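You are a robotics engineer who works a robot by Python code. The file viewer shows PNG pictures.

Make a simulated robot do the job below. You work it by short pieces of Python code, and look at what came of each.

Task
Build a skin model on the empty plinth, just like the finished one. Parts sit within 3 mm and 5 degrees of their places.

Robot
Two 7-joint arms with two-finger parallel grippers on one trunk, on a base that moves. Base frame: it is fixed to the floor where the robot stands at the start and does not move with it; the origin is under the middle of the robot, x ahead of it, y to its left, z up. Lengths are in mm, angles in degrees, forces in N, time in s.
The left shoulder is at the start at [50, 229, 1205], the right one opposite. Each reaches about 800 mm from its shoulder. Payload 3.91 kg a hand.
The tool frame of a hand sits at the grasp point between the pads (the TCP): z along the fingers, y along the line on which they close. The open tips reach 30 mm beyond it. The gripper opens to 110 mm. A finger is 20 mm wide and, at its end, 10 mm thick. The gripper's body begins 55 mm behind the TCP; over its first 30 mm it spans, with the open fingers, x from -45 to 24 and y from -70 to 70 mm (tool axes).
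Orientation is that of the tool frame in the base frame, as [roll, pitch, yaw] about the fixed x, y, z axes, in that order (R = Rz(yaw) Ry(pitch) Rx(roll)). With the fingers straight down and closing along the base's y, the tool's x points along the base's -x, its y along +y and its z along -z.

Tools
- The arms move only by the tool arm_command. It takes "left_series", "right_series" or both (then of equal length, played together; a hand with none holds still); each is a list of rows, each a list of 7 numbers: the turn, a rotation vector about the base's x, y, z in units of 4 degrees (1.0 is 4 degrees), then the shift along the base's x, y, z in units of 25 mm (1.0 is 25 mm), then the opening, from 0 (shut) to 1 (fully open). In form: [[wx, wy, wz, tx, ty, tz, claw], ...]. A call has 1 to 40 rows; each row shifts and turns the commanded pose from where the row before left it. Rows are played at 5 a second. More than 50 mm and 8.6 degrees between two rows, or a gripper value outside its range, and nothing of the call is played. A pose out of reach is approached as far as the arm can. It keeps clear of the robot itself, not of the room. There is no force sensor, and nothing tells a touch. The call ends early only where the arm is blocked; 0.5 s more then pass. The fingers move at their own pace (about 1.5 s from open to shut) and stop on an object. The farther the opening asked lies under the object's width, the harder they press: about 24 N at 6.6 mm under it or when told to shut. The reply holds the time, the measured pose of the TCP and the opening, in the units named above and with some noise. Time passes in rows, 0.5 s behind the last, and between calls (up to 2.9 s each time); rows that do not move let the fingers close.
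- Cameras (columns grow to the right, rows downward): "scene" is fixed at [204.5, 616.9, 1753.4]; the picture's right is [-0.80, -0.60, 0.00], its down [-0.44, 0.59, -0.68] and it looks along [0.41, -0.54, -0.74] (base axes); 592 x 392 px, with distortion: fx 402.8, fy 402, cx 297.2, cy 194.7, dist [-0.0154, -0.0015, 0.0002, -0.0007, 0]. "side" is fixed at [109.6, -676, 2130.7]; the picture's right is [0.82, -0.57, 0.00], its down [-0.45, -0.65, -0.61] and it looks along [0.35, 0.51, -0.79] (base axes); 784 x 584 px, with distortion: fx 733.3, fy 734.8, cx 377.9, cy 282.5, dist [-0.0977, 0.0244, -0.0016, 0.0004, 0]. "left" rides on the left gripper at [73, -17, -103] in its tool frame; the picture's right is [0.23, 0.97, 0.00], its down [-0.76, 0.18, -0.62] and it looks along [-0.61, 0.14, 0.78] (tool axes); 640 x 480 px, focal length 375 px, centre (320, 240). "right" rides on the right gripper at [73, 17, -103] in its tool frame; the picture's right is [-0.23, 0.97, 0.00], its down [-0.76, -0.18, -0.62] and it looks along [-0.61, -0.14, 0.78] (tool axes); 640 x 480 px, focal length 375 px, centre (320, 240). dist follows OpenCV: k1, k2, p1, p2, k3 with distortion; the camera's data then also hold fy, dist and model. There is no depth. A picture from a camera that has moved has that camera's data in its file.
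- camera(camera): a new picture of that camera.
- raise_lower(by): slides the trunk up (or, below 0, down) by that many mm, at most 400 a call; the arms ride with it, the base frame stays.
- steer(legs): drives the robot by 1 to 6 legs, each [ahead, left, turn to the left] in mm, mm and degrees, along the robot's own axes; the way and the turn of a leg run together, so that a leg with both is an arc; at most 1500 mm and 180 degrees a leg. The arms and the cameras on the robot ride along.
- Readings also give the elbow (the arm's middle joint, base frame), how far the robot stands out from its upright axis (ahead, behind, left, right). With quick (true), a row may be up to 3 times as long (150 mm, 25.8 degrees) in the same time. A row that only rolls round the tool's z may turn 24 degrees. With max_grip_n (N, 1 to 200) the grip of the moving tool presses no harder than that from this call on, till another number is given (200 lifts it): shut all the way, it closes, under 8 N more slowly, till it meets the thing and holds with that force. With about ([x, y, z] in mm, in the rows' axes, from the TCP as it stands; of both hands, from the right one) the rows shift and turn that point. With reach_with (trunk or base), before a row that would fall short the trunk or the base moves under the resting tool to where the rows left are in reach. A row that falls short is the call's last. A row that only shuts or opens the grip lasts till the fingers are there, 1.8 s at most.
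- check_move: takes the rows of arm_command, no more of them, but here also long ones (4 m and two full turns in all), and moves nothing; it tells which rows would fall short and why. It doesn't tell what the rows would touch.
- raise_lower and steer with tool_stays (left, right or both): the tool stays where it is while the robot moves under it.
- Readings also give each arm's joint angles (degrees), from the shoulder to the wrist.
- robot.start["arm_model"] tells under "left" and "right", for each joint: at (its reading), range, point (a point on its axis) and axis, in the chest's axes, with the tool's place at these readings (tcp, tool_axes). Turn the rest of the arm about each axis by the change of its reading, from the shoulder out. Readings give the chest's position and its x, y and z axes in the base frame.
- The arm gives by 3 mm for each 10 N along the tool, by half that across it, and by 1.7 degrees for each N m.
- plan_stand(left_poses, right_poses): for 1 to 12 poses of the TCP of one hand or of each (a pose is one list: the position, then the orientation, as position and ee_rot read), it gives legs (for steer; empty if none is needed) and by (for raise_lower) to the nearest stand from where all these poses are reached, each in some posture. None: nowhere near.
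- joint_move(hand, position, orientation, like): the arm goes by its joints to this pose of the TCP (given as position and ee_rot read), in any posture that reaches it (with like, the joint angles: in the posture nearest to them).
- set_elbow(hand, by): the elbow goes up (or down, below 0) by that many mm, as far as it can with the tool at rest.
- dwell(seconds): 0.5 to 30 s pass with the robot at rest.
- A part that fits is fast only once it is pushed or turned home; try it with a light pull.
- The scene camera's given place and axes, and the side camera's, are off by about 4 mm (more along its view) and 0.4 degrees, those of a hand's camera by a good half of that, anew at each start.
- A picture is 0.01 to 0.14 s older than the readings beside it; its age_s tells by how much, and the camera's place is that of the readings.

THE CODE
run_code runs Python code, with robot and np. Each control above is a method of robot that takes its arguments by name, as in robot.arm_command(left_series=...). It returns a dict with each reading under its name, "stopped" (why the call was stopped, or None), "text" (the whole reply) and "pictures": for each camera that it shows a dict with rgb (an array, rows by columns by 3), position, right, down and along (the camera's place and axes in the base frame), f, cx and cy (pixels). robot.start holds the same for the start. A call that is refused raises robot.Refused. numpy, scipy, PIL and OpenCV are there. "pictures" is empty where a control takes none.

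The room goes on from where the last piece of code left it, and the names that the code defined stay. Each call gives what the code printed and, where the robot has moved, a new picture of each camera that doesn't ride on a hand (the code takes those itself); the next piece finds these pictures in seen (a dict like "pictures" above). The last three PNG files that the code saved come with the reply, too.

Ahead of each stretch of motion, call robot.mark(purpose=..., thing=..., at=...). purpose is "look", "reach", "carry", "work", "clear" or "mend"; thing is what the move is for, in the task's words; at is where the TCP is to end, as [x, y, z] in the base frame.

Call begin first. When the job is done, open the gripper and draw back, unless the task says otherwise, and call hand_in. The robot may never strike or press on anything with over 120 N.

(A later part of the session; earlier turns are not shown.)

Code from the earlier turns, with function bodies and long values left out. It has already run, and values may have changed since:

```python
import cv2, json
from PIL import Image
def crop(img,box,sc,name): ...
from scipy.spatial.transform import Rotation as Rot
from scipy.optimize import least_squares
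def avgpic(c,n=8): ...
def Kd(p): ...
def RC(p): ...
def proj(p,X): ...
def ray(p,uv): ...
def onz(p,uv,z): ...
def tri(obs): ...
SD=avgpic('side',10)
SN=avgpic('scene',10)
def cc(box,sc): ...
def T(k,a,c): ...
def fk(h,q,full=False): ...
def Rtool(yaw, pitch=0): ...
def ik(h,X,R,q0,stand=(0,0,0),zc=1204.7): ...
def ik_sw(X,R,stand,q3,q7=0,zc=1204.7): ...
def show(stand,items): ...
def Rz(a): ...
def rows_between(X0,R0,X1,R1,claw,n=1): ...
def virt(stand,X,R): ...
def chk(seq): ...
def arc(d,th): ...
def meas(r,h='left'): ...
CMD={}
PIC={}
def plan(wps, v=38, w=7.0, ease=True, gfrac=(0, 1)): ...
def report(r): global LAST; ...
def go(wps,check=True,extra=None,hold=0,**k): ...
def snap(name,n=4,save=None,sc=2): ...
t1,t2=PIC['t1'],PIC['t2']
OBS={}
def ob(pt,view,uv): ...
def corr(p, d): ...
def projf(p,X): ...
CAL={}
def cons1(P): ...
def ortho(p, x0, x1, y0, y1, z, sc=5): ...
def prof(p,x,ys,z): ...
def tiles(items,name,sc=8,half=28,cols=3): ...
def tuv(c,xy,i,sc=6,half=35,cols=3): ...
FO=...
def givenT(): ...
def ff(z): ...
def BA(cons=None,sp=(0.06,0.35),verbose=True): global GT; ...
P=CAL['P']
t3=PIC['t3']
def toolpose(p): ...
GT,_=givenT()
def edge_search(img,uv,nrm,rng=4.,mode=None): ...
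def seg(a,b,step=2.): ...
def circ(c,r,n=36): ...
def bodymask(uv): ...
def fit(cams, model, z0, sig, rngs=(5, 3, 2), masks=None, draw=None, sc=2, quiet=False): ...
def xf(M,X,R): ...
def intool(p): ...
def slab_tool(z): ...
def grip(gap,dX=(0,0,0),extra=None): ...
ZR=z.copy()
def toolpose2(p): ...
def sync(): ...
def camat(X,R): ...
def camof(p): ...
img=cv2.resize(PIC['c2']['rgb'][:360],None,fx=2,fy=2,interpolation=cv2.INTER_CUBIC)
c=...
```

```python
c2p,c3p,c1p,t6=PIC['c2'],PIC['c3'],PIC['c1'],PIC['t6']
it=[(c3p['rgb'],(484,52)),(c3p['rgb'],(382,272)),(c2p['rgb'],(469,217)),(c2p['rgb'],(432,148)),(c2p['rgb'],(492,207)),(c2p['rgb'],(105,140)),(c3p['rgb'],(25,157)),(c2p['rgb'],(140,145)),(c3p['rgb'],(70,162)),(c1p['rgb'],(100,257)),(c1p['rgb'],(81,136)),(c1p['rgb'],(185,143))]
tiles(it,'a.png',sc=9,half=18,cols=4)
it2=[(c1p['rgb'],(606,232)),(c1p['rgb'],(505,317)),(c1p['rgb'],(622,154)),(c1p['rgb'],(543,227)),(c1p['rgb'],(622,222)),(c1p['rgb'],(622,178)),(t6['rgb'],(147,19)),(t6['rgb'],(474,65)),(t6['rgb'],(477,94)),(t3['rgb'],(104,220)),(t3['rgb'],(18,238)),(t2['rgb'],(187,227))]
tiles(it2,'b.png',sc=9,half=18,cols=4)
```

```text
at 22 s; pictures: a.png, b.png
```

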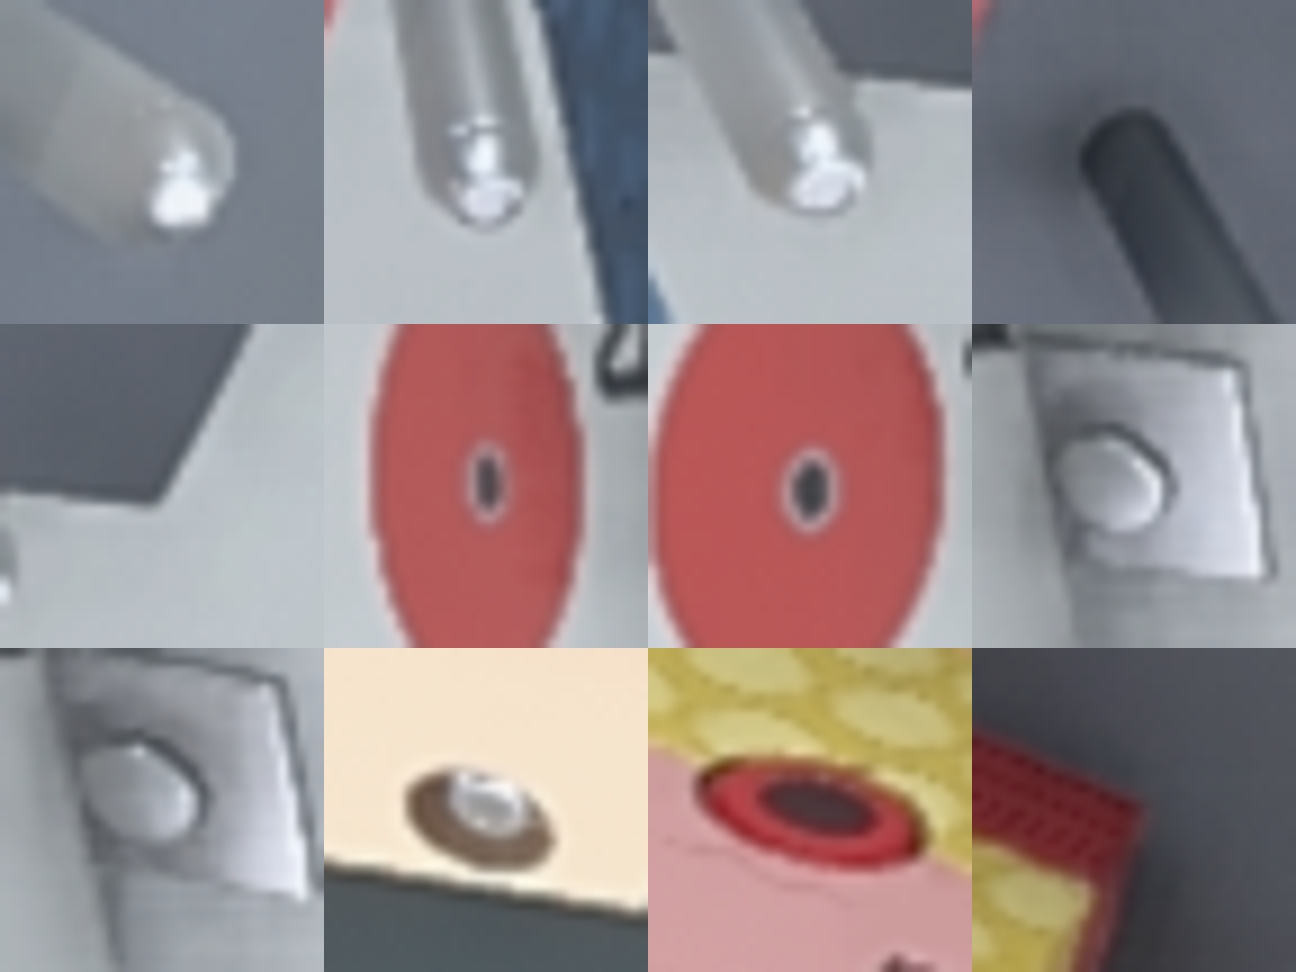

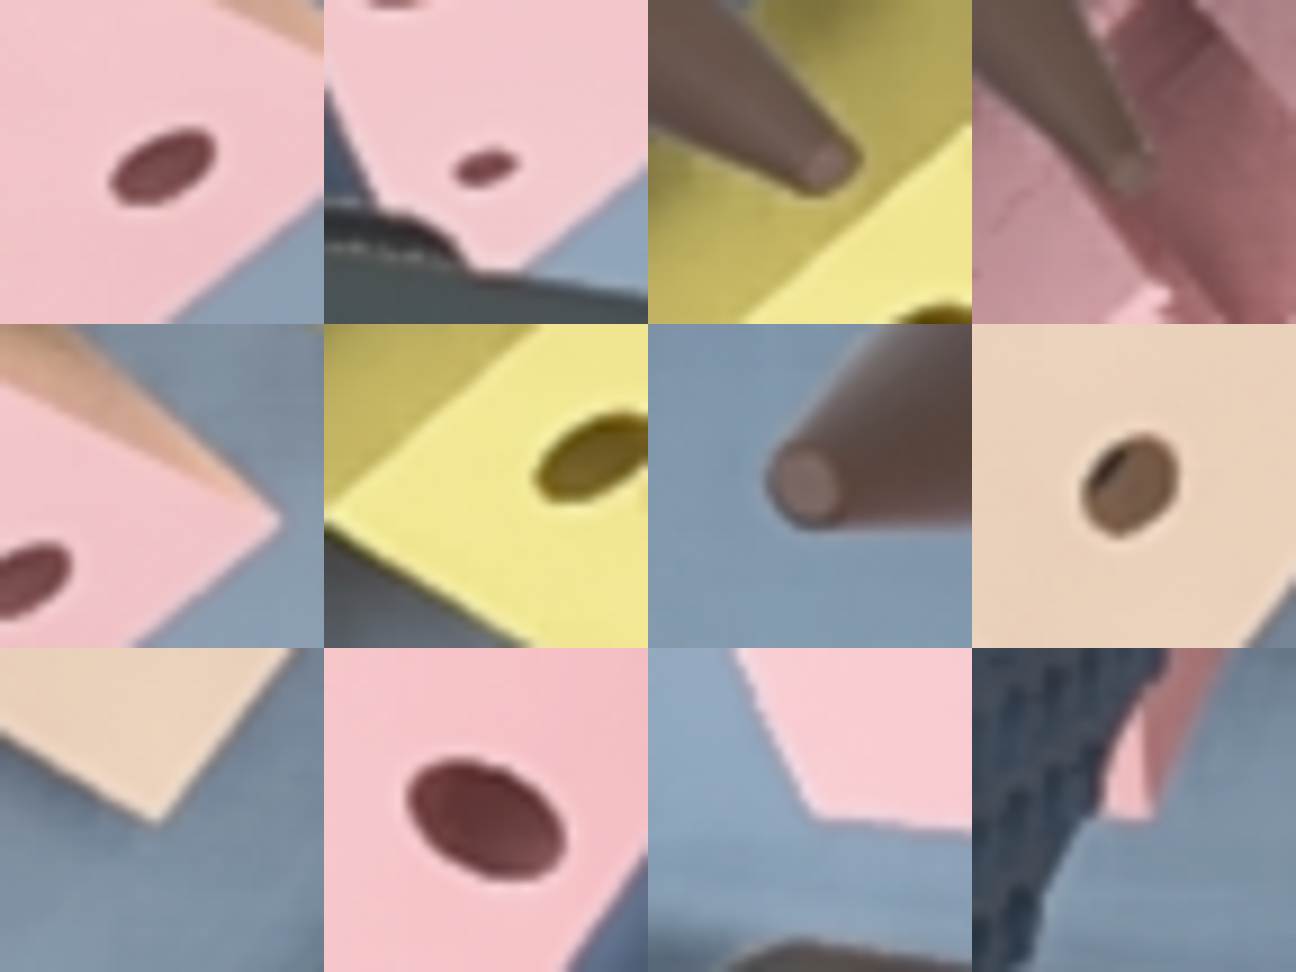

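```python
def tv(it,i,xy): return tuv(it[i][1],xy,i,sc=9,half=18,cols=4)
for k,v,i,xy in [('pinR_top','c3',0,(193,188)),('pinL_top','c3',1,(487,198)),('pinL_top','c2',2,(822,184)),('pinL_bot','c2',3,(1128,153)),('pl_FL','c2',4,(159,505)),('sockA','c2',5,(487,482)),('sockA','c3',6,(811,490)),('bolt','c2',7,(1110,485)),('bolt','c3',8,(140,794)),('m_hL','c1',9,(480,818)),('m_red','c1',10,(812,810)),('m_FLb','c1',11,(1144,805))]: ob(k,v,tv(it,i,xy))
for k,v,i,xy in [('pinkh1','c1',0,(163,168)),('pinkh2','c1',1,(485,168)),('hair1','c1',2,(830,166)),('hair2','c1',3,(1129,173)),('pink1','c1',4,(283,520)),('yel3','c1',5,(322,520)),('hair2','t6',6,(807,485)),('skinh2','t6',7,(1130,484)),('skin2','t6',8,(158,824)),('pinkh2','t3',9,(485,820)),('pink3','t3',10,(816,817)),('pink2','t2',11,(1150,821))]: ob(k,v,tv(it2,i,xy))
import inspect
def avgcam(p):
    X,R=toolpose2(p); return {'position':X+R@GT['position'],'right':R@GT['right'],'down':R@GT['down'],'along':R@GT['along'],'f':375.,'cx':320.,'cy':240.,'rgb':p['rgb']}
def BA(cons=None,sp=(0.06,0.45),verbose=True):
    global GT
    GT,_=givenT()
    names=[k for k in OBS if len(OBS[k])>1]; views=sorted({v for k in names for v in OBS[k]}-{'SD','SN'})
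    G={v:avgcam(PIC[v]) for v in views}
    X0=np.array([CAL['P'][k] if k in CAL['P'] else tri([(PIC[v],uv) for v,uv in OBS[k].items()])[0] for k in names])
    nv=len(views); idx={k:i for i,k in enumerate(names)}; o=20+6*nv
    per={v:([idx[k] for k in names if v in OBS[k]],np.array([OBS[k][v] for k in names if v in OBS[k]])) for v in views+['SD','SN']}
    FG=np.array([a[:3] for a in FO]); FU=np.array([a[3] for a in FO])
    def cams(z):
        c={'SD':corr(SD,z[0:6]),'SN':corr(SN,z[6:12])}
        for i,v in enumerate(views): c[v]=corr(G[v],z[12:18]+z[20+6*i:26+6*i])
        return c
    def f(z):
        c=cams(z); X=z[o:].reshape(-1,3); res=[]
        for v,(ii,uv) in per.items(): res.append(((projf(c[v],X[ii])-uv)/(0.35 if v in('SD','SN') else 0.4)).ravel())
        res+= [z[0:3]/.3,z[3:6]/4,z[6:9]/.3,z[9:12]/4,z[12:15]/.2,z[15:18]/2,[z[18]/3,z[19]/.3]]
        res.append(((projf(corr(GT,z[12:18]),np.c_[FG[:,2]*(10+z[19]),FG[:,1]*(FG[:,0]/2+z[18]),np.full(len(FG),30)])-FU)/.6).ravel())
        res.append((z[20:o].reshape(-1,6)/np.repeat(sp,3)).ravel())
        if cons: res.append(np.array(cons({k:X[i] for k,i in idx.items()})))
        return np.concatenate(res)
    s=least_squares(f,np.r_[CAL['z'],np.zeros(2+6*nv),X0.ravel()],loss='soft_l1',f_scale=2.)
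    z=s.x; CAL['z']=z[:18]; CAL['cams']=cams(z); CAL['P']={k:z[o:].reshape(-1,3)[i] for k,i in idx.items()}; CAL['T']=corr(GT,z[12:18])
    cov=np.linalg.inv(s.jac.T@s.jac); sg=np.sqrt(np.diag(cov))
    print('SD',z[:6],'SN',z[6:12]); print('hand',z[12:20],'+-',sg[12:18],'cost',s.cost,len(s.fun)-len(z),'camT',CAL['T']['position'])
    for i,v in enumerate(views): print(' ',v,z[20+6*i:26+6*i])
    if verbose:
        for k,i in idx.items():
            if verbose is True or any(k.startswith(a) for a in verbose):
                print(k,CAL['P'][k],'+-',sg[o+3*i:o+3+3*i],{v:round(float(np.linalg.norm(projf(CAL['cams'][v],CAL['P'][k])[0]-uv)),1) for v,uv in OBS[k].items()})
def cons2(P):
    o=cons1(P)
    o+=list((P['pinL_top']-P['pinL_bot'])[:2]/.1)+list((P['pinR_top']-P['pinR_bot'])[:2]/.1)
    for a,b in(('pinL_bot','pinR_bot'),('redh1','redh2'),('pinkh1','pinkh2'),('yelh1','yelh2'),('skinh1','skinh2')): o.append((np.linalg.norm(P[a]-P[b])-120)/.1)
    return o
BA(cons2); P=CAL['P']
d=P['pinR_top']-P['pinL_top']; print(np.degrees(np.arctan2(d[1],d[0])))
```

```text
SD [-0.04 -0.33 -0.22  2.11 -1.82 -2.26] SN [-0.03  0.55  0.17  0.4  -0.59 -0.13]
hand [-0.09  0.02  0.02  1.73  0.82  1.09  1.56 -0.28] +- [0.11 0.1  0.06 0.31 0.34 1.04] cost 48.20843324229544 191 camT [  72.79  -15.9  -103.14]
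  c1 [-0.03  0.02 -0.    0.16  0.39  0.09]
  c2 [-0.01 -0.01 -0.01 -0.2   0.08  0.02]
  c3 [-0.    0.03 -0.01  0.53 -0.   -0.08]
  t1 [-0.02 -0.05  0.02 -0.31  0.21  0.43]
  t2 [ 0.02  0.01  0.01  0.19 -0.25 -0.03]
  t3 [-0.    0.   -0.    0.05  0.03  0.02]
  t6 [ 0.03  0.   -0.01 -0.08 -0.23 -0.21]
redh1 [790.88 420.96 900.43] +- [0.66 0.45 1.12] {'SD': 0.3, 'SN': 0.5, 't1': 0.2, 't2': 0.1}
redh2 [910.82 417.2  900.28] +- [0.66 0.52 1.09] {'SD': 0.1, 'SN': 0.3, 't2': 0.1}
pinkh1 [760.19 336.29 926.76] +- [0.58 0.45 1.01] {'SD': 0.2, 'SN': 0.2, 't1': 0.2, 'c1': 0.0}
pinkh2 [879.96 343.47 926.64] +- [0.59 0.43 1.01] {'SD': 0.2, 'SN': 0.1, 'c1': 0.1, 't3': 0.0}
yelh1 [595.55 320.36 913.22] +- [0.64 0.83 1.06] {'SD': 0.2, 'SN': 0.3}
yelh2 [715.54 321.48 913.11] +- [0.64 0.47 1.05] {'SD': 0.2, 'SN': 0.2, 't1': 0.2}
skinh1 [593.17 418.21 897.09] +- [0.63 0.58 1.11] {'SD': 0.1, 'SN': 0.1, 't1': 0.2}
skinh2 [713.15 420.85 897.08] +- [0.63 0.57 1.1 ] {'SD': 0.0, 'SN': 0.1, 't6': 0.1}
skinH1 [641.7  388.89 897.14] +- [0.64 0.53 1.11] {'SD': 0.3, 'SN': 0.2, 't1': 0.1}
skinH2 [691.61 390.08 897.07] +- [0.68 0.53 1.11] {'SD': 0.0, 'SN': 0.1, 't1': 0.1}
hair1 [707.63 236.34 974.27] +- [0.55 0.72 1.14] {'SD': 0.1, 'SN': 0.2, 'c1': 0.1}
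hair2 [767.87 239.15 972.72] +- [0.54 0.39 0.99] {'SD': 0.0, 'SN': 0.5, 't1': 0.1, 'c1': 0.1, 't6': 0.1}
red2 [927.32 456.64 900.3 ] +- [0.88 0.57 1.12] {'SD': 0.3, 'SN': 0.4, 't2': 0.1}
red3 [924.62 400.68 900.33] +- [0.85 0.53 1.12] {'SD': 0.2, 'SN': 0.4, 't2': 0.2}
red4 [775.6  405.6  900.21] +- [0.63 0.44 1.1 ] {'SD': 0.4, 'SN': 0.9, 't1': 0.1, 't2': 0.2}
pink1 [744.21 351.5  926.58] +- [0.62 0.46 1.01] {'SD': 0.3, 'SN': 0.3, 't1': 0.1, 'c1': 0.1}
pink2 [893.93 360.74 926.59] +- [0.76 0.52 1.03] {'SD': 0.3, 'SN': 0.4, 't2': 0.0}
pink3 [897.62 304.72 926.68] +- [0.7  0.56 1.02] {'SD': 0.2, 'SN': 0.2, 't3': 0.0}
pink4 [747.93 295.41 926.59] +- [0.67 0.46 1.03] {'SD': 0.1, 'SN': 0.3, 't1': 0.1}
yel2 [730.25 361.56 913.2 ] +- [0.69 0.5  1.06] {'SD': 0.1, 'SN': 0.4, 't1': 0.2}
yel3 [730.77 305.5  913.13] +- [0.59 0.46 1.01] {'SD': 0.2, 'SN': 0.3, 't1': 0.1, 'c1': 0.1}
yel4 [581.48 303.55 913.  ] +- [0.93 0.93 1.06] {'SD': 0.5, 'SN': 0.6}
skin1 [576.68 433.   897.07] +- [0.9  0.8  1.11] {'SD': 0.1, 'SN': 0.1}
skin2 [727.8  437.17 897.08] +- [0.68 0.6  1.1 ] {'SD': 0.2, 'SN': 0.1, 't6': 0.1}
skin3 [728.9  381.26 897.11] +- [0.73 0.53 1.11] {'SD': 0.4, 'SN': 0.2, 't1': 0.2}
skin4 [578.77 377.45 896.97] +- [0.89 0.85 1.11] {'SD': 0.4, 'SN': 0.3}
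pinL_top [ 617.9  -286.47 1003.91] +- [0.44 0.6  0.98] {'SD': 0.3, 'SN': 0.7, 'c3': 0.4, 'c2': 0.1}
pinL_bot [ 617.86 -286.47  907.13] +- [0.45 0.6  1.1 ] {'SD': 0.3, 'SN': 0.1, 'c2': 0.4}
pinR_top [ 619.89 -406.47 1003.54] +- [0.6  0.6  1.24] {'SD': 0.3, 'SN': 0.4, 'c3': 0.1}
pinR_bot [ 619.89 -406.46  907.11] +- [0.61 0.6  1.12] {'SD': 0.2, 'SN': 0.2}
pl_FL [ 545.91 -239.35  906.89] +- [0.65 0.73 1.1 ] {'SD': 0.2, 'SN': 0.3, 'c2': 0.3}
pl_BL [ 663.07 -237.04  907.09] +- [0.84 0.86 1.12] {'SD': 0.3, 'SN': 0.4}
pl_BR [ 667.85 -454.19  907.01] +- [0.9  0.88 1.13] {'SD': 0.1, 'SN': 0.3}
pl_FR [ 548.72 -457.97  906.94] +- [0.9  0.93 1.13] {'SD': 0.2, 'SN': 0.6}
pl_FLb [ 544.97 -239.76  885.89] +- [0.86 0.89 1.61] {'SD': 0.0, 'SN': 0.0}
m_FL [ 857.53    5.09 1004.89] +- [0.97 0.79 1.44] {'SD': 0.0, 'SN': 0.1}
m_BL [ 913.37    6.55 1004.48] +- [1.03 0.8  1.48] {'SD': 0.0, 'SN': 0.1}
m_FR [ 860.44 -145.28 1003.65] +- [1.07 0.84 1.59] {'SD': 0.2, 'SN': 0.4}
m_hL [ 897.68   -8.61 1005.29] +- [0.96 0.5  1.22] {'SD': 0.3, 'SN': 0.3, 'c1': 0.0}
m_hair1 [ 868.4   -57.58 1055.53] +- [0.98 0.8  1.42] {'SD': 0.0, 'SN': 0.0}
m_hair2 [ 869.84 -107.32 1055.07] +- [0.99 0.8  1.45] {'SD': 0.1, 'SN': 0.1}
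m_teal [858.76 -27.11 980.73] +- [1.04 0.84 1.55] {'SD': 0.2, 'SN': 0.4}
m_or [860.41 -80.62 986.66] +- [0.99 0.8  1.5 ] {'SD': 0.0, 'SN': 0.0}
m_red [858.78 -47.57 952.01] +- [0.8  0.57 1.31] {'SD': 0.2, 'SN': 0.4, 'c1': 0.1}
m_blue [860.04 -89.11 951.79] +- [1.01 0.8  1.55] {'SD': 0.0, 'SN': 0.0}
m_FLb [858.12   5.06 907.17] +- [0.65 0.51 1.11] {'SD': 0.4, 'SN': 0.5, 'c1': 0.1}
red4b [775.51 405.54 885.69] +- [0.66 0.46 1.3 ] {'t1': 0.0, 't2': 0.0}
red1 [777.1  461.36 900.22] +- [0.66 0.51 1.13] {'t2': 0.1, 'SD': 0.8}
sockA [ 857.29 -260.15  921.21] +- [2.15 2.2  3.7 ] {'c2': 0.0, 'c3': 0.0}
bolt [ 851.7  -239.48  883.07] +- [2.21 2.64 4.48] {'c2': 0.0, 'c3': 0.0}
-89.05024558844812
at 22 s; pictures: none, as the robot has not moved
```

```python
def tool_of(c):
    T=CAL['T']; R=RC(c).T@RC(T); return c['position']-R@T['position'],R
SSIG=[5,5,5,.3,2,2,1,1,.1]
def slabfit(p,z0,**k):
    z0=np.array(z0,float); z0[3]=0; z0[8]=12
    return fit([intool(p)],slab_tool,z0,SSIG,rngs=k.pop('rngs',(6,3,2)),**k)
for nm in('t6','c1','c2','c3'): ZS=slabfit(PIC[nm],ZR)
PINL,PINR=P['pinL_top'].copy(),P['pinR_top'].copy(); PZ=(PINL[2]+PINR[2])/2; PYAW=-89.05; PLZ=907.0
def place_pose(zs,ztop,dxy=(0,0),dyaw=0):
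    # tool pose that puts the slab level, holes on the pins, its top at ztop
    Rs=Rot.from_euler('xyz',zs[3:6],degrees=True).as_matrix(); Rw=Rtool(PYAW+dyaw); R=Rw@Rs.T
    mid=np.r_[(PINL[:2]+PINR[:2])/2+dxy,ztop]; c=mid-Rw@np.array([0,-12,0.])
    return c-R@zs[:3],R
X,R=tool_of(CAL['cams']['c3']); print(X,X-CMD['X']); CMD['X'],CMD['R']=X,R
Xt,Rt=place_pose(ZS,PZ+14+5); print(Xt,Rot.from_matrix(Rt).as_euler('xyz',degrees=True))
r=go([(Xt+[14,0,3],Rt,0),(Xt,Rt,0)],v=20)
p=snap('c4',n=6); sync()
crop(p['rgb'],(285,5,345,65),14,'a.png')
```

```text
fit [-8.75 -0.18 21.57  0.05  0.43 -0.45  3.81  5.   11.96] +- [0.03 0.03 0.11 0.27 0.12 0.03 0.02 1.   0.04] n [159] med 0.12
fit [-8.8   0.02 21.1   2.01  0.25 -0.36  3.69  5.   12.19] +- [0.05 0.04 0.22 0.58 0.12 0.03 0.02 1.   0.07] n [159] med 0.11
fit [-9.06 -0.16 21.55 -0.09  0.17 -0.29  3.74  5.   11.96] +- [0.05 0.03 0.12 0.3  0.12 0.03 0.03 1.   0.05] n [159] med 0.16
fit [-8.84 -0.02 21.05  1.7   0.3  -0.33  3.7   5.   12.04] +- [0.05 0.05 0.23 0.63 0.12 0.03 0.03 1.   0.07] n [159] med 0.22
[ 672.86 -351.41 1055.88] [-0.57 -0.12 -0.1 ]
[ 607.59 -355.61 1043.72] [178.3    0.29 -89.39]
6 rows
t 23.4 stop None X [ 607.3 -354.8 1043.6] err [-0.29  0.81 -0.12] rot err [ 0.11 -0.2   0.09] gap 55.4 q [94.4, 7.8, -93.3, 45.1, -83.7, 91.7, -7.3] chest [119.0, 11.7, 1203.3]
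c4 cam in tool(meas) [  74.82  -16.36 -104.19] (cmd) [  74.17  -15.84 -103.97] along [-606.49  140.1   782.69] right [226.76 973.94   1.41]
sync [ 606.69 -355.42 1043.91] [178.56   0.37 -89.32] dX [-0.9   0.19  0.19] dR [ 0.08 -0.26  0.07]
at 23 s; pictures: scene, side, a.png
```

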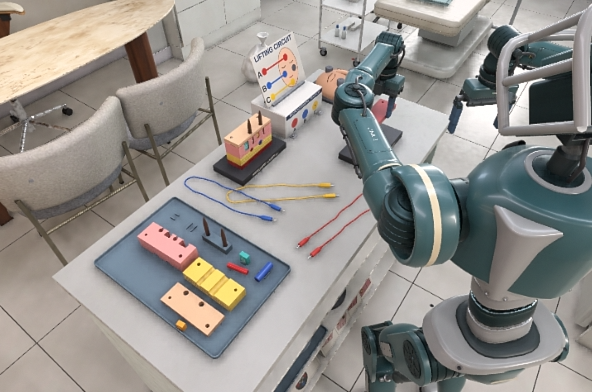

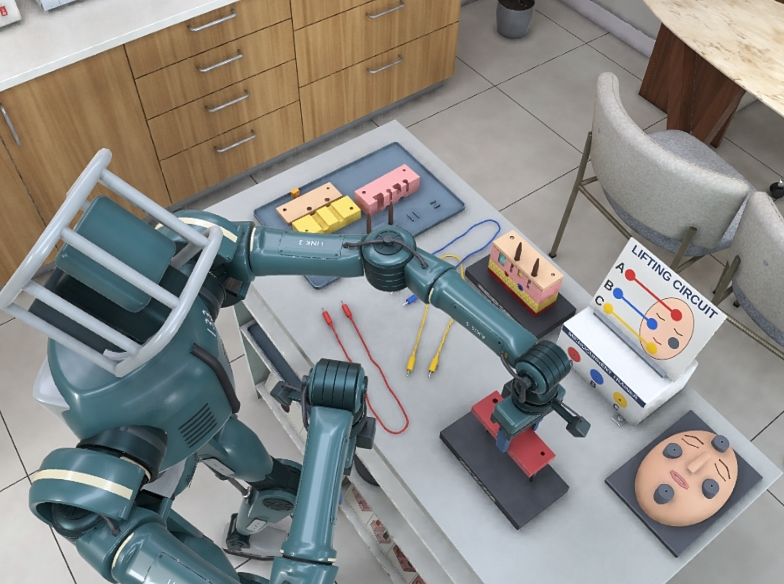

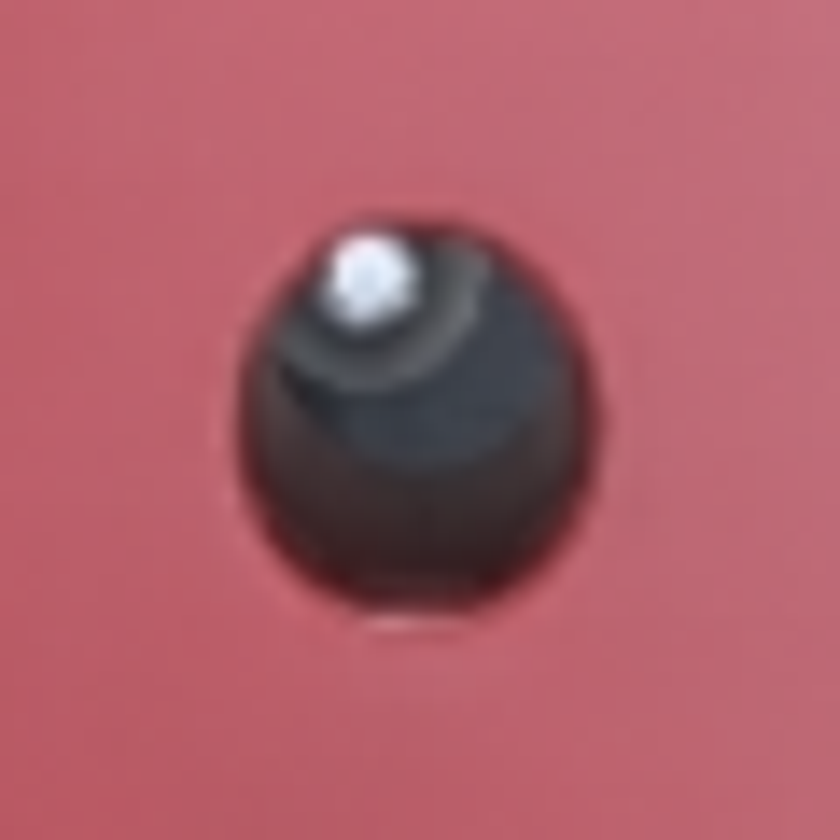

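```python
def fit(cams,model,z0,sig,rngs=(5,3,2),masks=None,draw=None,quiet=False):
    z=np.array(z0,float); z0=z.copy(); sig=np.array(sig,float); fr=sig>0
    def full(w): q=z0.copy(); q[fr]=w; return q
    for rng in rngs:
        M=model(z); D=[]
        for j,c in enumerate(cams):
            uv=projf(c,M[:,:3]); t=projf(c,M[:,:3]+.2*M[:,3:])-uv; t/=np.linalg.norm(t,axis=1)[:,None]; n=np.c_[-t[:,1],t[:,0]]
            e,ok=edge_search(c['rgb'],uv,n,rng)
            if 'dist' not in c: ok&=bodymask(uv)
            if masks: ok&=masks(j,uv,M)
            D.append((e[ok],n[ok],ok))
        def f(w):
            q=full(w); M=model(q); r=np.concatenate([((projf(c,M[ok,:3])-e)*n).sum(1)/.4 for c,(e,n,ok) in zip(cams,D)])
            r=np.sign(r)*1.5*np.sqrt(np.log1p((r/1.5)**2))
            return np.r_[r*.5,(w-z0[fr])/sig[fr]]
        s=least_squares(f,z[fr]); z=full(s.x)
    sg=np.zeros(len(z)); sg[fr]=np.sqrt(np.diag(np.linalg.inv(s.jac.T@s.jac)))
    if not quiet: print('fit',z,'+-',sg,'n',[int(d[2].sum()) for d in D],'med',round(float(np.median(np.abs(s.fun)))*.8,2))
    if draw:
        ims=[]
        for c,(e,n,ok) in zip(cams,D):
            uv=projf(c,model(z)[:,:3]); H,W=c['rgb'].shape[:2]
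            if ok.sum()==0: continue
            x0,y0=np.maximum(uv[ok].min(0)-25,0).astype(int); x1,y1=np.minimum(uv[ok].max(0)+25,[W,H]).astype(int)
            k=min(800/(y1-y0),(1400/len(cams))/(x1-x0))
            im=cv2.resize(c['rgb'][y0:y1,x0:x1],None,fx=k,fy=k,interpolation=cv2.INTER_CUBIC)
            for u,o in zip(uv,ok): cv2.circle(im,(int(round((u[0]-x0+.5)*k-.5)),int(round((u[1]-y0+.5)*k-.5))),1,(0,255,0) if o else (0,0,255),-1)
            ims.append(np.pad(im,((0,802-im.shape[0]),(0,0),(0,0))))
        Image.fromarray(np.hstack(ims)).save(draw)
    return z
SSIG=[5,5,5,0,2,2,1,1,0]
ZZ=[slabfit(PIC[nm],ZR) for nm in('t6','c1','c2','c3','c4')]; ZS=np.mean(ZZ,0)
def holes(zs,depth=0):
    Rs=Rot.from_euler('xyz',zs[3:6],degrees=True).as_matrix(); return zs[:3]+np.array([[60,-12,depth],[-60,-12,depth]])@Rs.T
c=camat(CMD['X'],CMD['R']); pr=onz(c,cc((285,5),14)(368,274),PZ)[0]; print('pin seen',pr,'model',PINR,'hole',CMD['X']+CMD['R']@holes(ZS,14)[0])
off=pr[:2]-PINR[:2]
Xt,Rt=place_pose(ZS,PZ+14+2.5,dxy=off); print(Xt-CMD['X'],Rot.from_matrix(Rt@CMD['R'].T).as_rotvec(degrees=True))
r=go([(Xt,Rt,0)],v=3,w=1)
p=snap('c5',n=6); sync()
def holeview(p,zs,name,depth,pinz):
    c=intool(p); h=holes(zs)[0]; u0=np.round(projf(c,h)[0]).astype(int)-30; u0=np.maximum(u0,0); k=14
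    im=cv2.resize(p['rgb'][u0[1]:u0[1]+60,u0[0]:u0[0]+60],None,fx=k,fy=k,interpolation=cv2.INTER_CUBIC); im=((im/255.)**.7*255).astype('u1')
    for d,rr,col in ((0,3.75,(0,255,0)),(depth,3.75,(0,255,255)),(pinz,1.2,(255,0,0)),(pinz+3,3,(255,255,0))):
        for u in projf(c,circ(holes(zs,d)[0],rr,40)[:,:3]): cv2.circle(im,tuple(np.round((u-u0+.5)*k-.5).astype(int)),1,col,-1)
    Image.fromarray(im).save(name); return cc(u0,k)
HV=holeview(p,ZS,'a.png',14,16.5)
```

```text
fit [-8.76 -0.18 21.59  0.    0.41 -0.43  3.81  5.   12.  ] +- [0.06 0.04 0.16 0.   0.22 0.05 0.04 1.   0.  ] n [159] med 0.12
fit [-8.95 -0.13 21.66  0.    0.24 -0.38  3.72  5.   12.  ] +- [0.06 0.04 0.16 0.   0.22 0.05 0.04 1.   0.  ] n [160] med 0.12
fit [-9.05 -0.15 21.52  0.    0.16 -0.29  3.73  5.   12.  ] +- [0.06 0.04 0.16 0.   0.22 0.05 0.05 1.   0.  ] n [159] med 0.16
fit [-8.97 -0.14 21.53  0.    0.26 -0.32  3.69  5.   12.  ] +- [0.06 0.04 0.16 0.   0.22 0.05 0.05 1.   0.  ] n [159] med 0.18
fit [-8.8  -0.18 21.52  0.    0.12 -0.31  3.81  5.   12.  ] +- [0.06 0.04 0.17 0.   0.22 0.05 0.04 1.   0.  ] n [160] med 0.14
pin seen [ 620.04 -405.79 1003.72] model [ 619.89 -406.47 1003.54] hole [ 618.92 -406.12 1007.96]
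[ 0.3   0.43 -2.16] [-0.12 -1.44 -0.08]
2 rows
t 24.1 stop None X [ 608.5 -355.1 1041.9] err [ 1.51 -0.12  0.15] rot err [-0.14  0.2  -0.  ] gap 55.4 q [94.4, 8.4, -93.8, 46.7, -84.5, 90.9, -6.3] chest [119.0, 11.7, 1203.3]
c5 cam in tool(meas) [  74.6   -16.06 -102.39] (cmd) [  74.48  -17.92 -102.66] along [-607.79  142.7   781.16] right [229.72 973.26   0.9 ]
sync [ 607.57 -355.52 1041.39] [179.83   0.14 -89.33] dX [ 0.58 -0.54 -0.36] dR [-0.1   0.16  0.06]
at 24 s; pictures: scene, side, a.png
```

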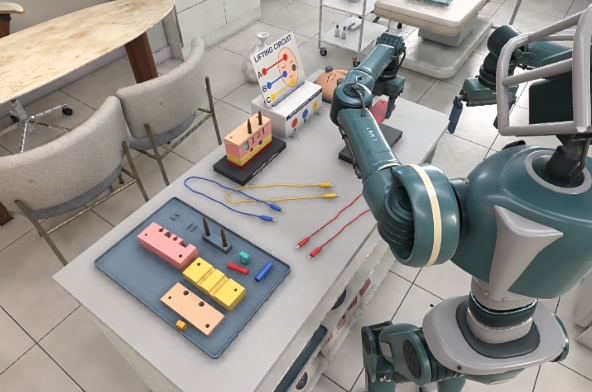

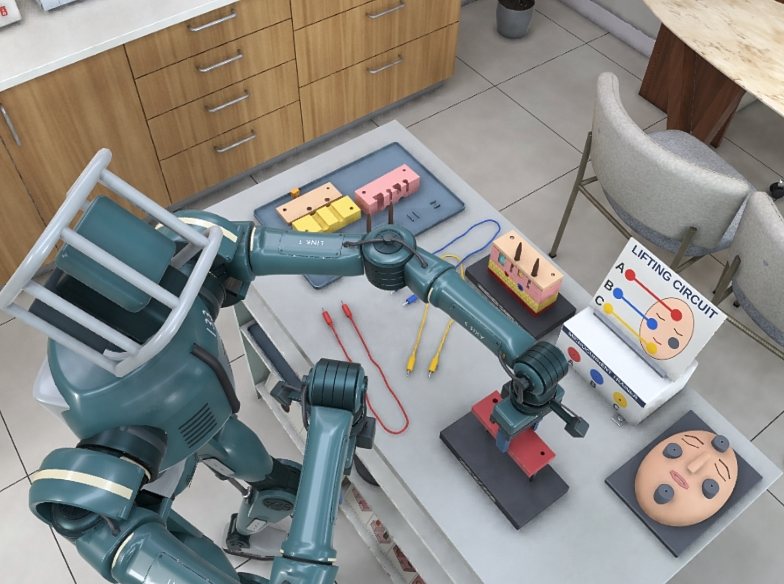

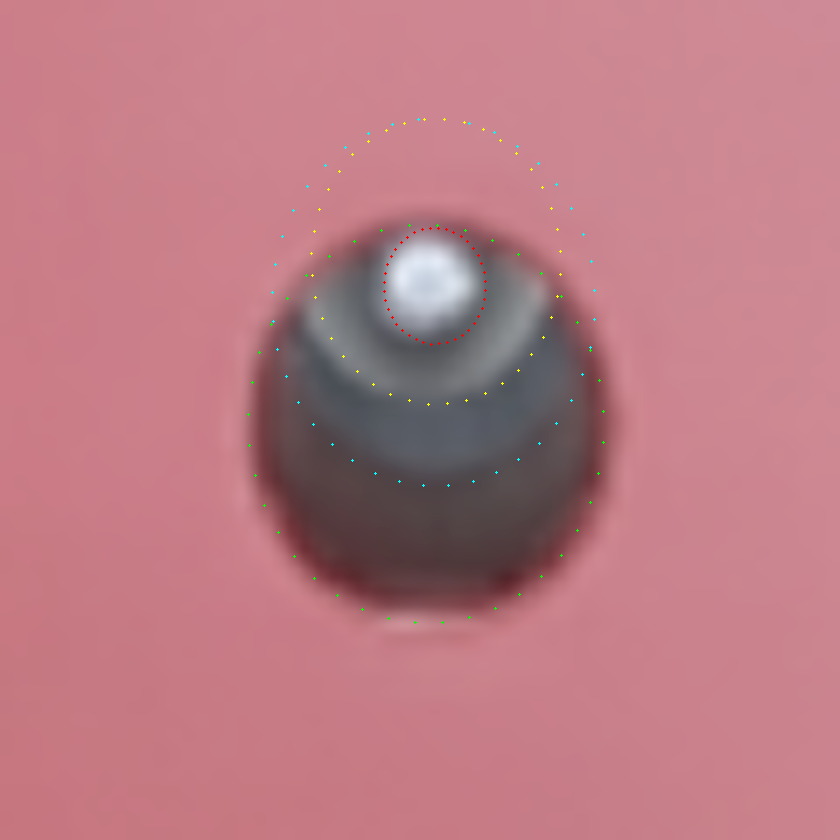

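```python
r=go([(CMD['X']+[0,0,-13],None,0)],v=4)
p=snap('c6',n=4); z=slabfit(p,ZS); sync(); HV=holeview(p,z,'a.png',14,3.5)
crop(avgpic('side',4)['rgb'],(430,350,600,530),5,'b.png')
```

```text
6 rows
t 25.7 stop None X [ 609.1 -356.  1028.7] err [ 1.53 -0.48  0.31] rot err [-0.04  0.13  0.03] gap 55.4 q [93.3, 8.6, -94.1, 47.0, -84.9, 89.7, -6.3] chest [118.9, 11.7, 1203.3]
c6 cam in tool(meas) [  72.63  -16.18 -101.01] (cmd) [  73.05  -17.99 -101.34] along [-607.36  141.58  781.71] right [229.42 973.38   2.1 ]
fit [-8.88 -0.16 21.59  0.    0.2  -0.34  3.73  5.   12.  ] +- [0.06 0.04 0.16 0.   0.21 0.05 0.04 1.   0.  ] n [160] med 0.14
sync [ 608.29 -355.46 1027.48] [179.77   0.12 -89.24] dX [ 0.72  0.06 -0.92] dR [-0.02  0.06  0.09]
at 26 s; pictures: scene, side, a.png, b.png
```

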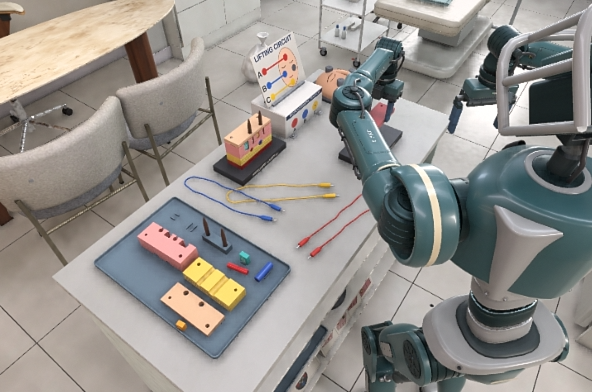

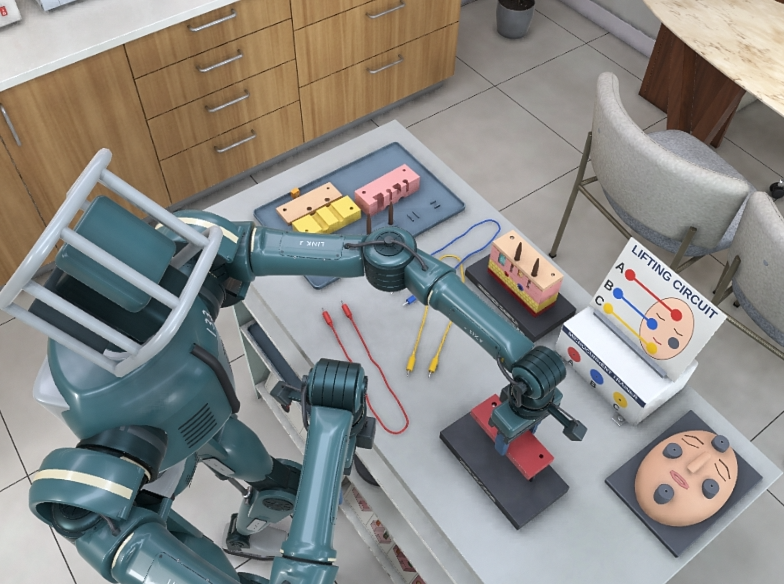

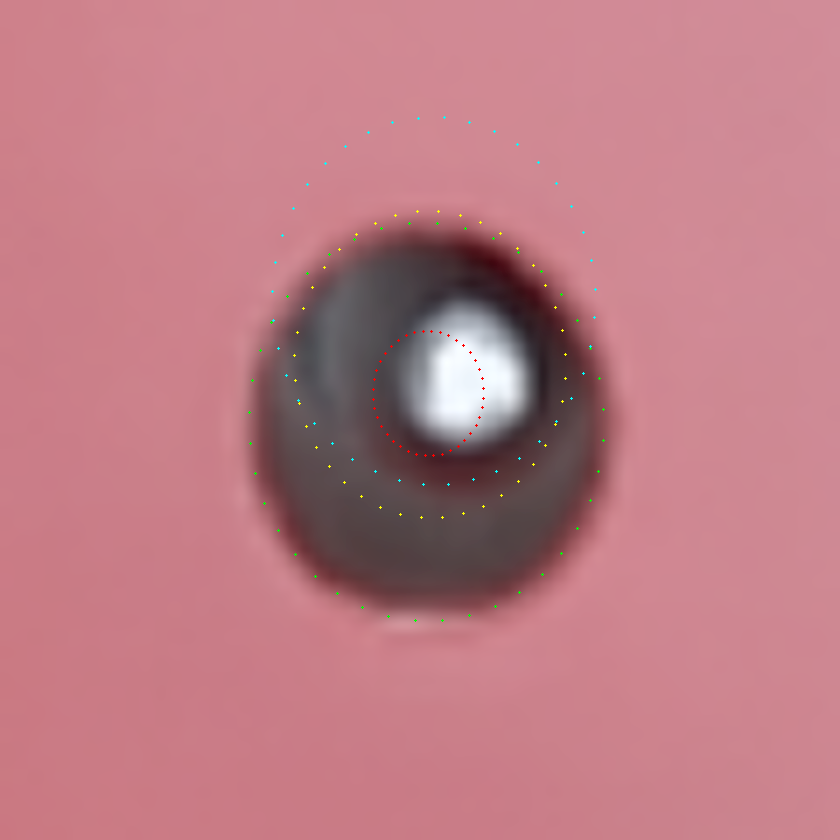

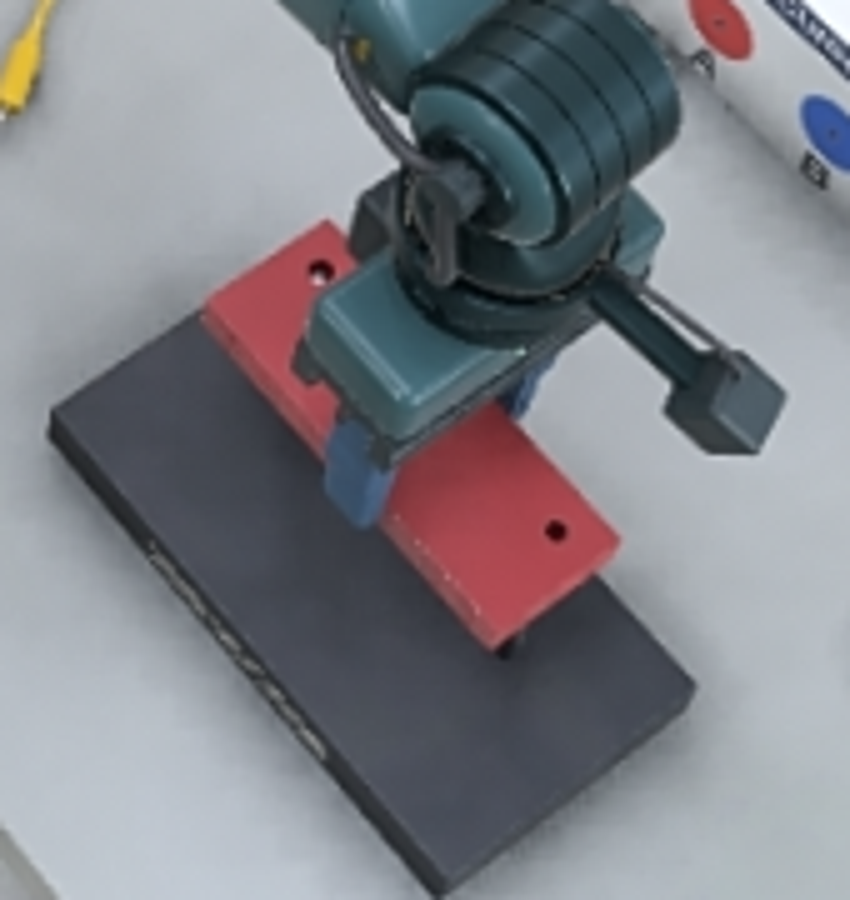

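```python
X=CMD['X']; Xe=np.array([X[0]-0.9,X[1]-.2,PLZ+14+21.55+0.3])
r=go([([Xe[0],Xe[1],X[2]-12],None,0),(Xe,None,0)],v=12)
p=snap('c7',n=4,save='a.png'); z=slabfit(p,ZS); sync()
```

```text
10 rows
t 28.0 stop None X [ 607.4 -355.7  944.2] err [ 0.01 -0.04  1.35] rot err [-0.12 -0.03 -0.16] gap 55.4 q [84.2, 7.1, -96.0, 44.1, -89.0, 81.3, -7.4] chest [117.6, 11.2, 1213.7]
c7 cam in tool(meas) [  74.19  -17.06 -103.26] (cmd) [  74.05  -16.81 -104.78] along [-608.05  142.42  781.  ] right [227.01 973.84  -0.9 ]
fit [-8.99 -0.17 21.22  0.    0.17 -0.32  4.03  5.   12.  ] +- [0.07 0.04 0.16 0.   0.22 0.05 0.06 1.   0.  ] n [148] med 0.16
sync [ 606.98 -355.89  944.14] [179.78   0.03 -89.42] dX [-0.41 -0.23  1.29] dR [-0.09 -0.01 -0.17]
at 28 s; pictures: scene, side, a.png
```

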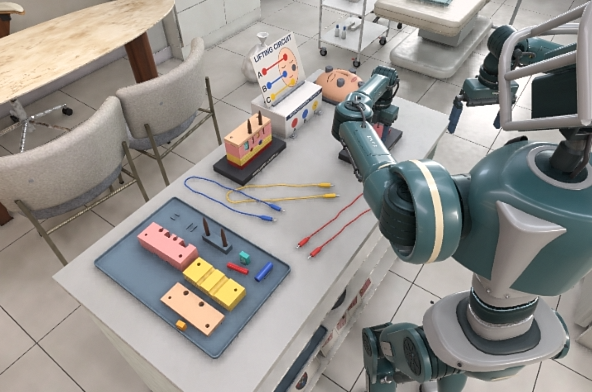

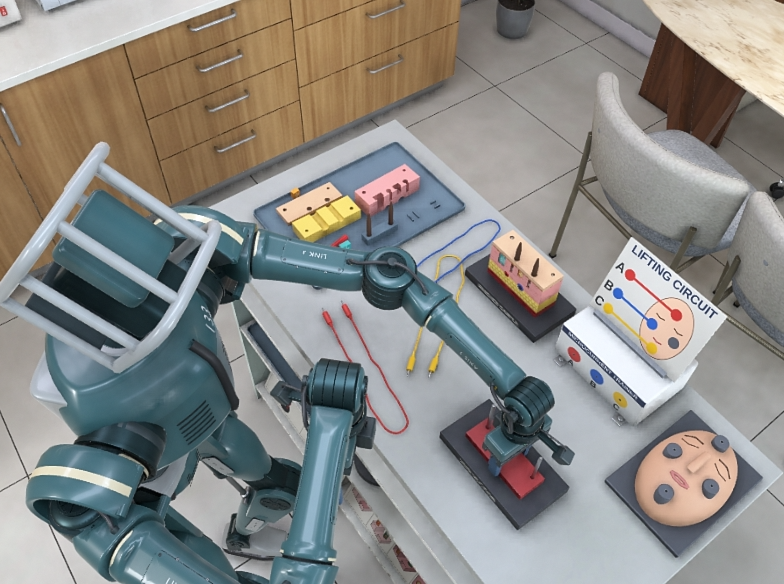

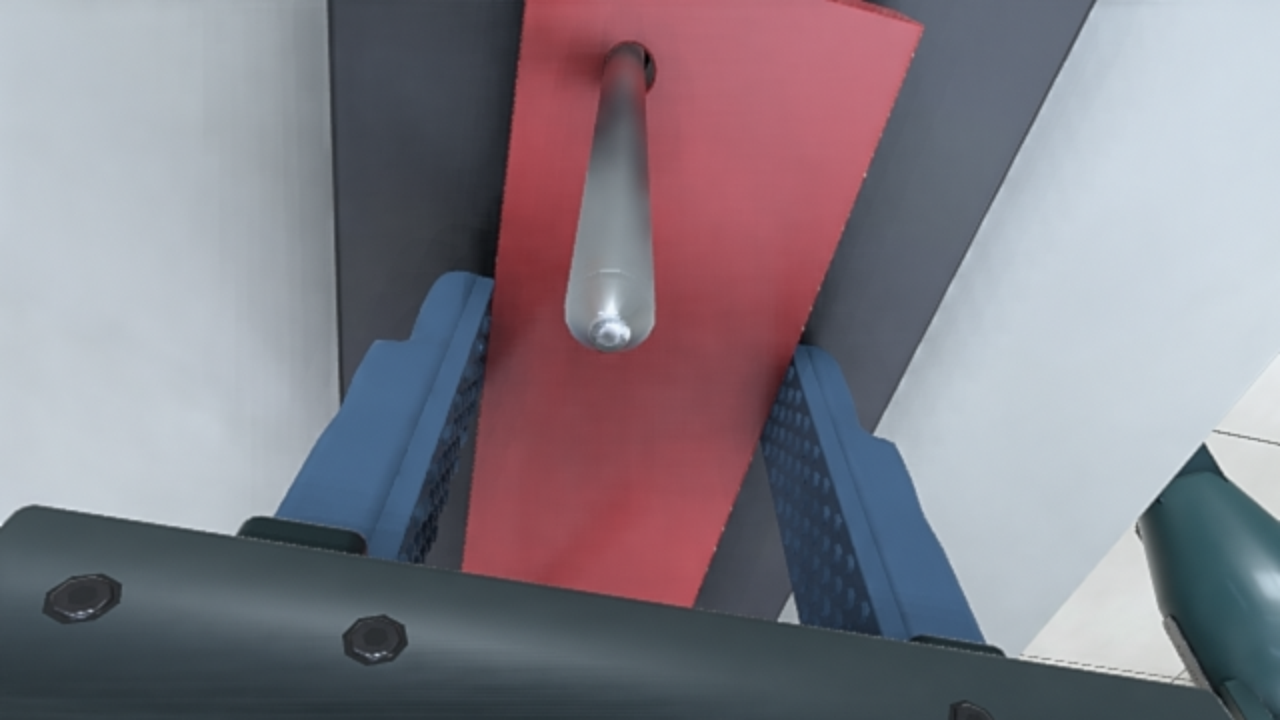

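```python
X=CMD['X'].copy()
r=go([(X+[0.3,0,-1.6],None,0)],v=2)
p=snap('c8',n=3); z=slabfit(p,ZS)
robot.mark(purpose='clear',thing='red muscle layer of the skin model',at=[607,-350,1065])
r=grip(74)
p=snap('c9',n=3); z=slabfit(p,ZS)
r=go([((X[0],X[1],1020),None,80),((X[0]+5,X[1]+12,1066),None,84)],v=36)
p=snap('c10',n=4,save='a.png'); sync()
```

```text
1 rows
t 28.3 stop None X [ 607.5 -355.7  944.2] err [0.22 0.19 1.66] rot err [-0.03 -0.02  0.02] gap 55.4 q [84.1, 7.0, -96.0, 43.9, -89.0, 81.3, -7.5] chest [117.4, 11.4, 1213.7]
c8 cam in tool(meas) [  74.29  -17.06 -103.26] (cmd) [  74.03  -17.26 -104.97] along [-607.86  142.62  781.1 ] right [226.71 973.94  -1.5 ]
fit [-9.01 -0.17 21.21  0.    0.16 -0.31  4.03  5.   12.  ] +- [0.07 0.04 0.16 0.   0.22 0.05 0.06 1.   0.  ] n [148] med 0.15
t 29.1 stop None X [ 607.8 -355.7  942.3] err [ 0.52  0.19 -0.24] rot err [-0.03 -0.02  0.02] gap 74.5 q [84.1, 7.1, -96.0, 43.9, -89.0, 81.2, -7.4] chest [117.6, 11.2, 1213.6]
c9 cam in tool(meas) [  74.58  -16.86 -103.06] (cmd) [  74.33  -17.37 -102.87] along [-606.65  142.53  782.1 ] right [228.82 973.45   0.2 ]
fit [-9.   -0.23 20.06  0.    0.12 -0.34  4.04  5.   12.  ] +- [0.06 0.04 0.16 0.   0.22 0.05 0.05 1.   0.  ] n [148] med 0.13
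6 rows
t 30.7 stop None X [ 612.5 -343.9 1067. ] err [ 0.52 -0.01  1.  ] rot err [-0.03 -0.12  0.12] gap 83.5 q [95.5, 11.6, -91.2, 51.0, -85.6, 93.3, -5.1] chest [117.7, 11.0, 1208.3]
c10 cam in tool(meas) [  73.2   -15.73 -103.43] (cmd) [  73.12  -16.17 -104.51] along [-605.19  141.85  783.35] right [227.72 973.66  -0.4 ]
sync [ 611.45 -343.8  1066.88] [179.92  -0.07 -89.29] dX [-0.53  0.09  0.88] dR [-0.1  -0.14  0.12]
at 31 s; pictures: scene, side, a.png
```

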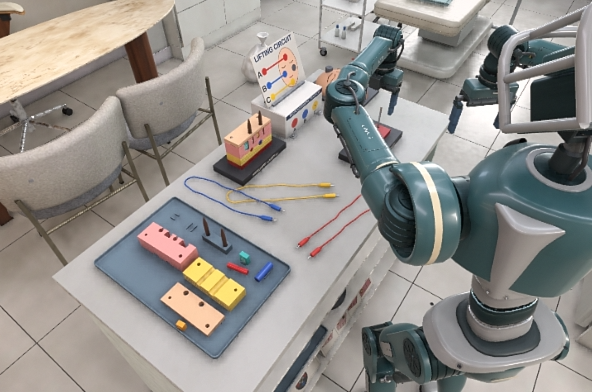

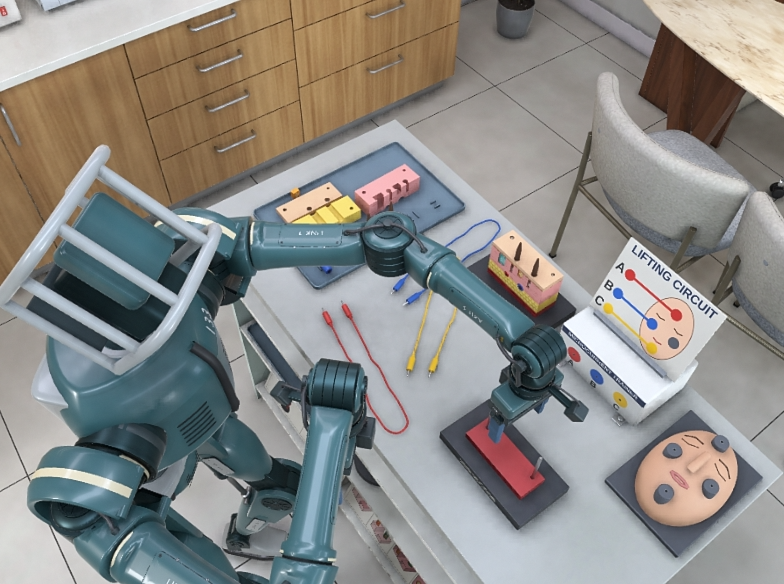

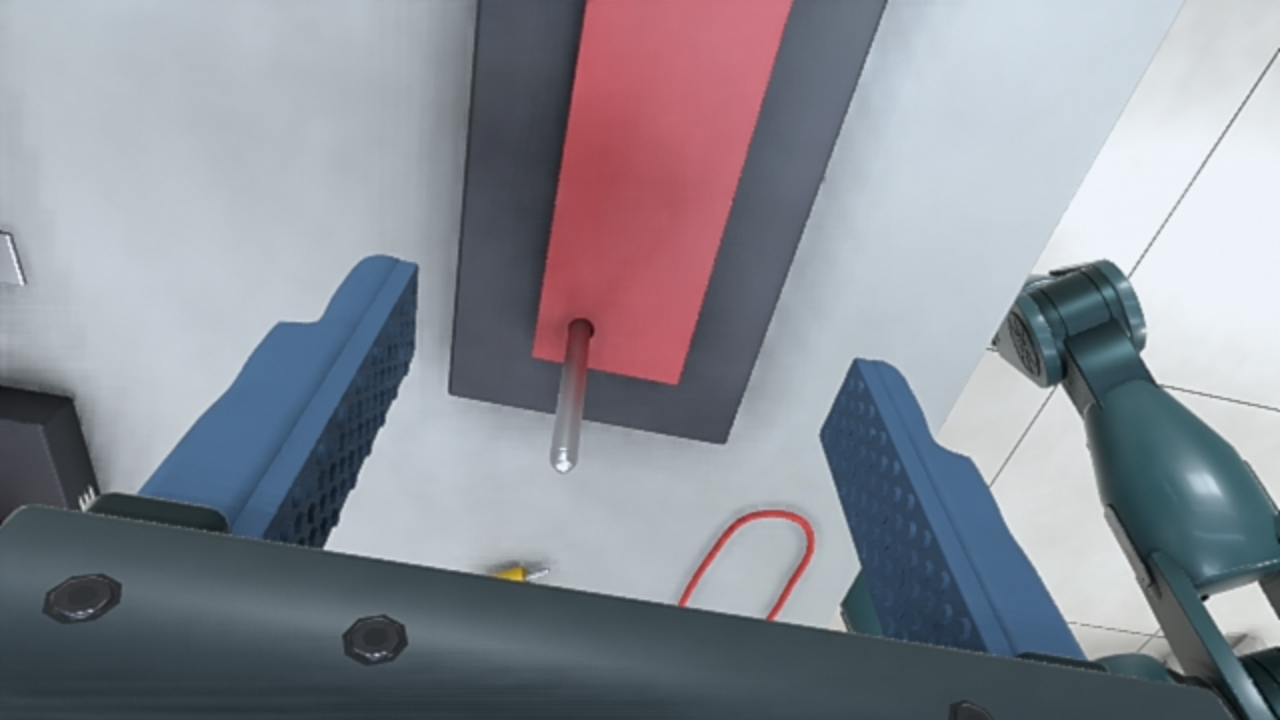

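```python
robot.mark(purpose='reach',thing='yellow fat layer of the skin model',at=[650,333,921])
r=go([((755,-90,1080),Rtool(200),100)],v=40,w=7.5)
p=snap('m1',n=6); sync()
Image.fromarray(p['rgb'][20:320,130:520][::-1,::-1]).resize((1365,1050),Image.BICUBIC).save('a.png')
```

```text
12 rows
t 33.6 stop None X [ 756.5  -88.7 1078.8] err [ 1.5  1.3 -1.2] rot err [ 0.03 -0.09 -0.2 ] gap 100.0 q [96.4, 55.5, -88.5, 77.9, -88.1, 97.3, -92.9] chest [117.7, 10.9, 1208.3]
m1 cam in tool(meas) [  73.95  -17.85 -103.03] (cmd) [  72.33  -16.88 -101.7 ] along [-608.16  141.07  781.16] right [226.81 973.91   0.6 ]
sync [ 756.46  -88.77 1078.61] [-179.98    0.14 -160.22] dX [ 1.46  1.23 -1.39] dR [ 0.02 -0.14 -0.22]
at 34 s; pictures: scene, side, a.png
```

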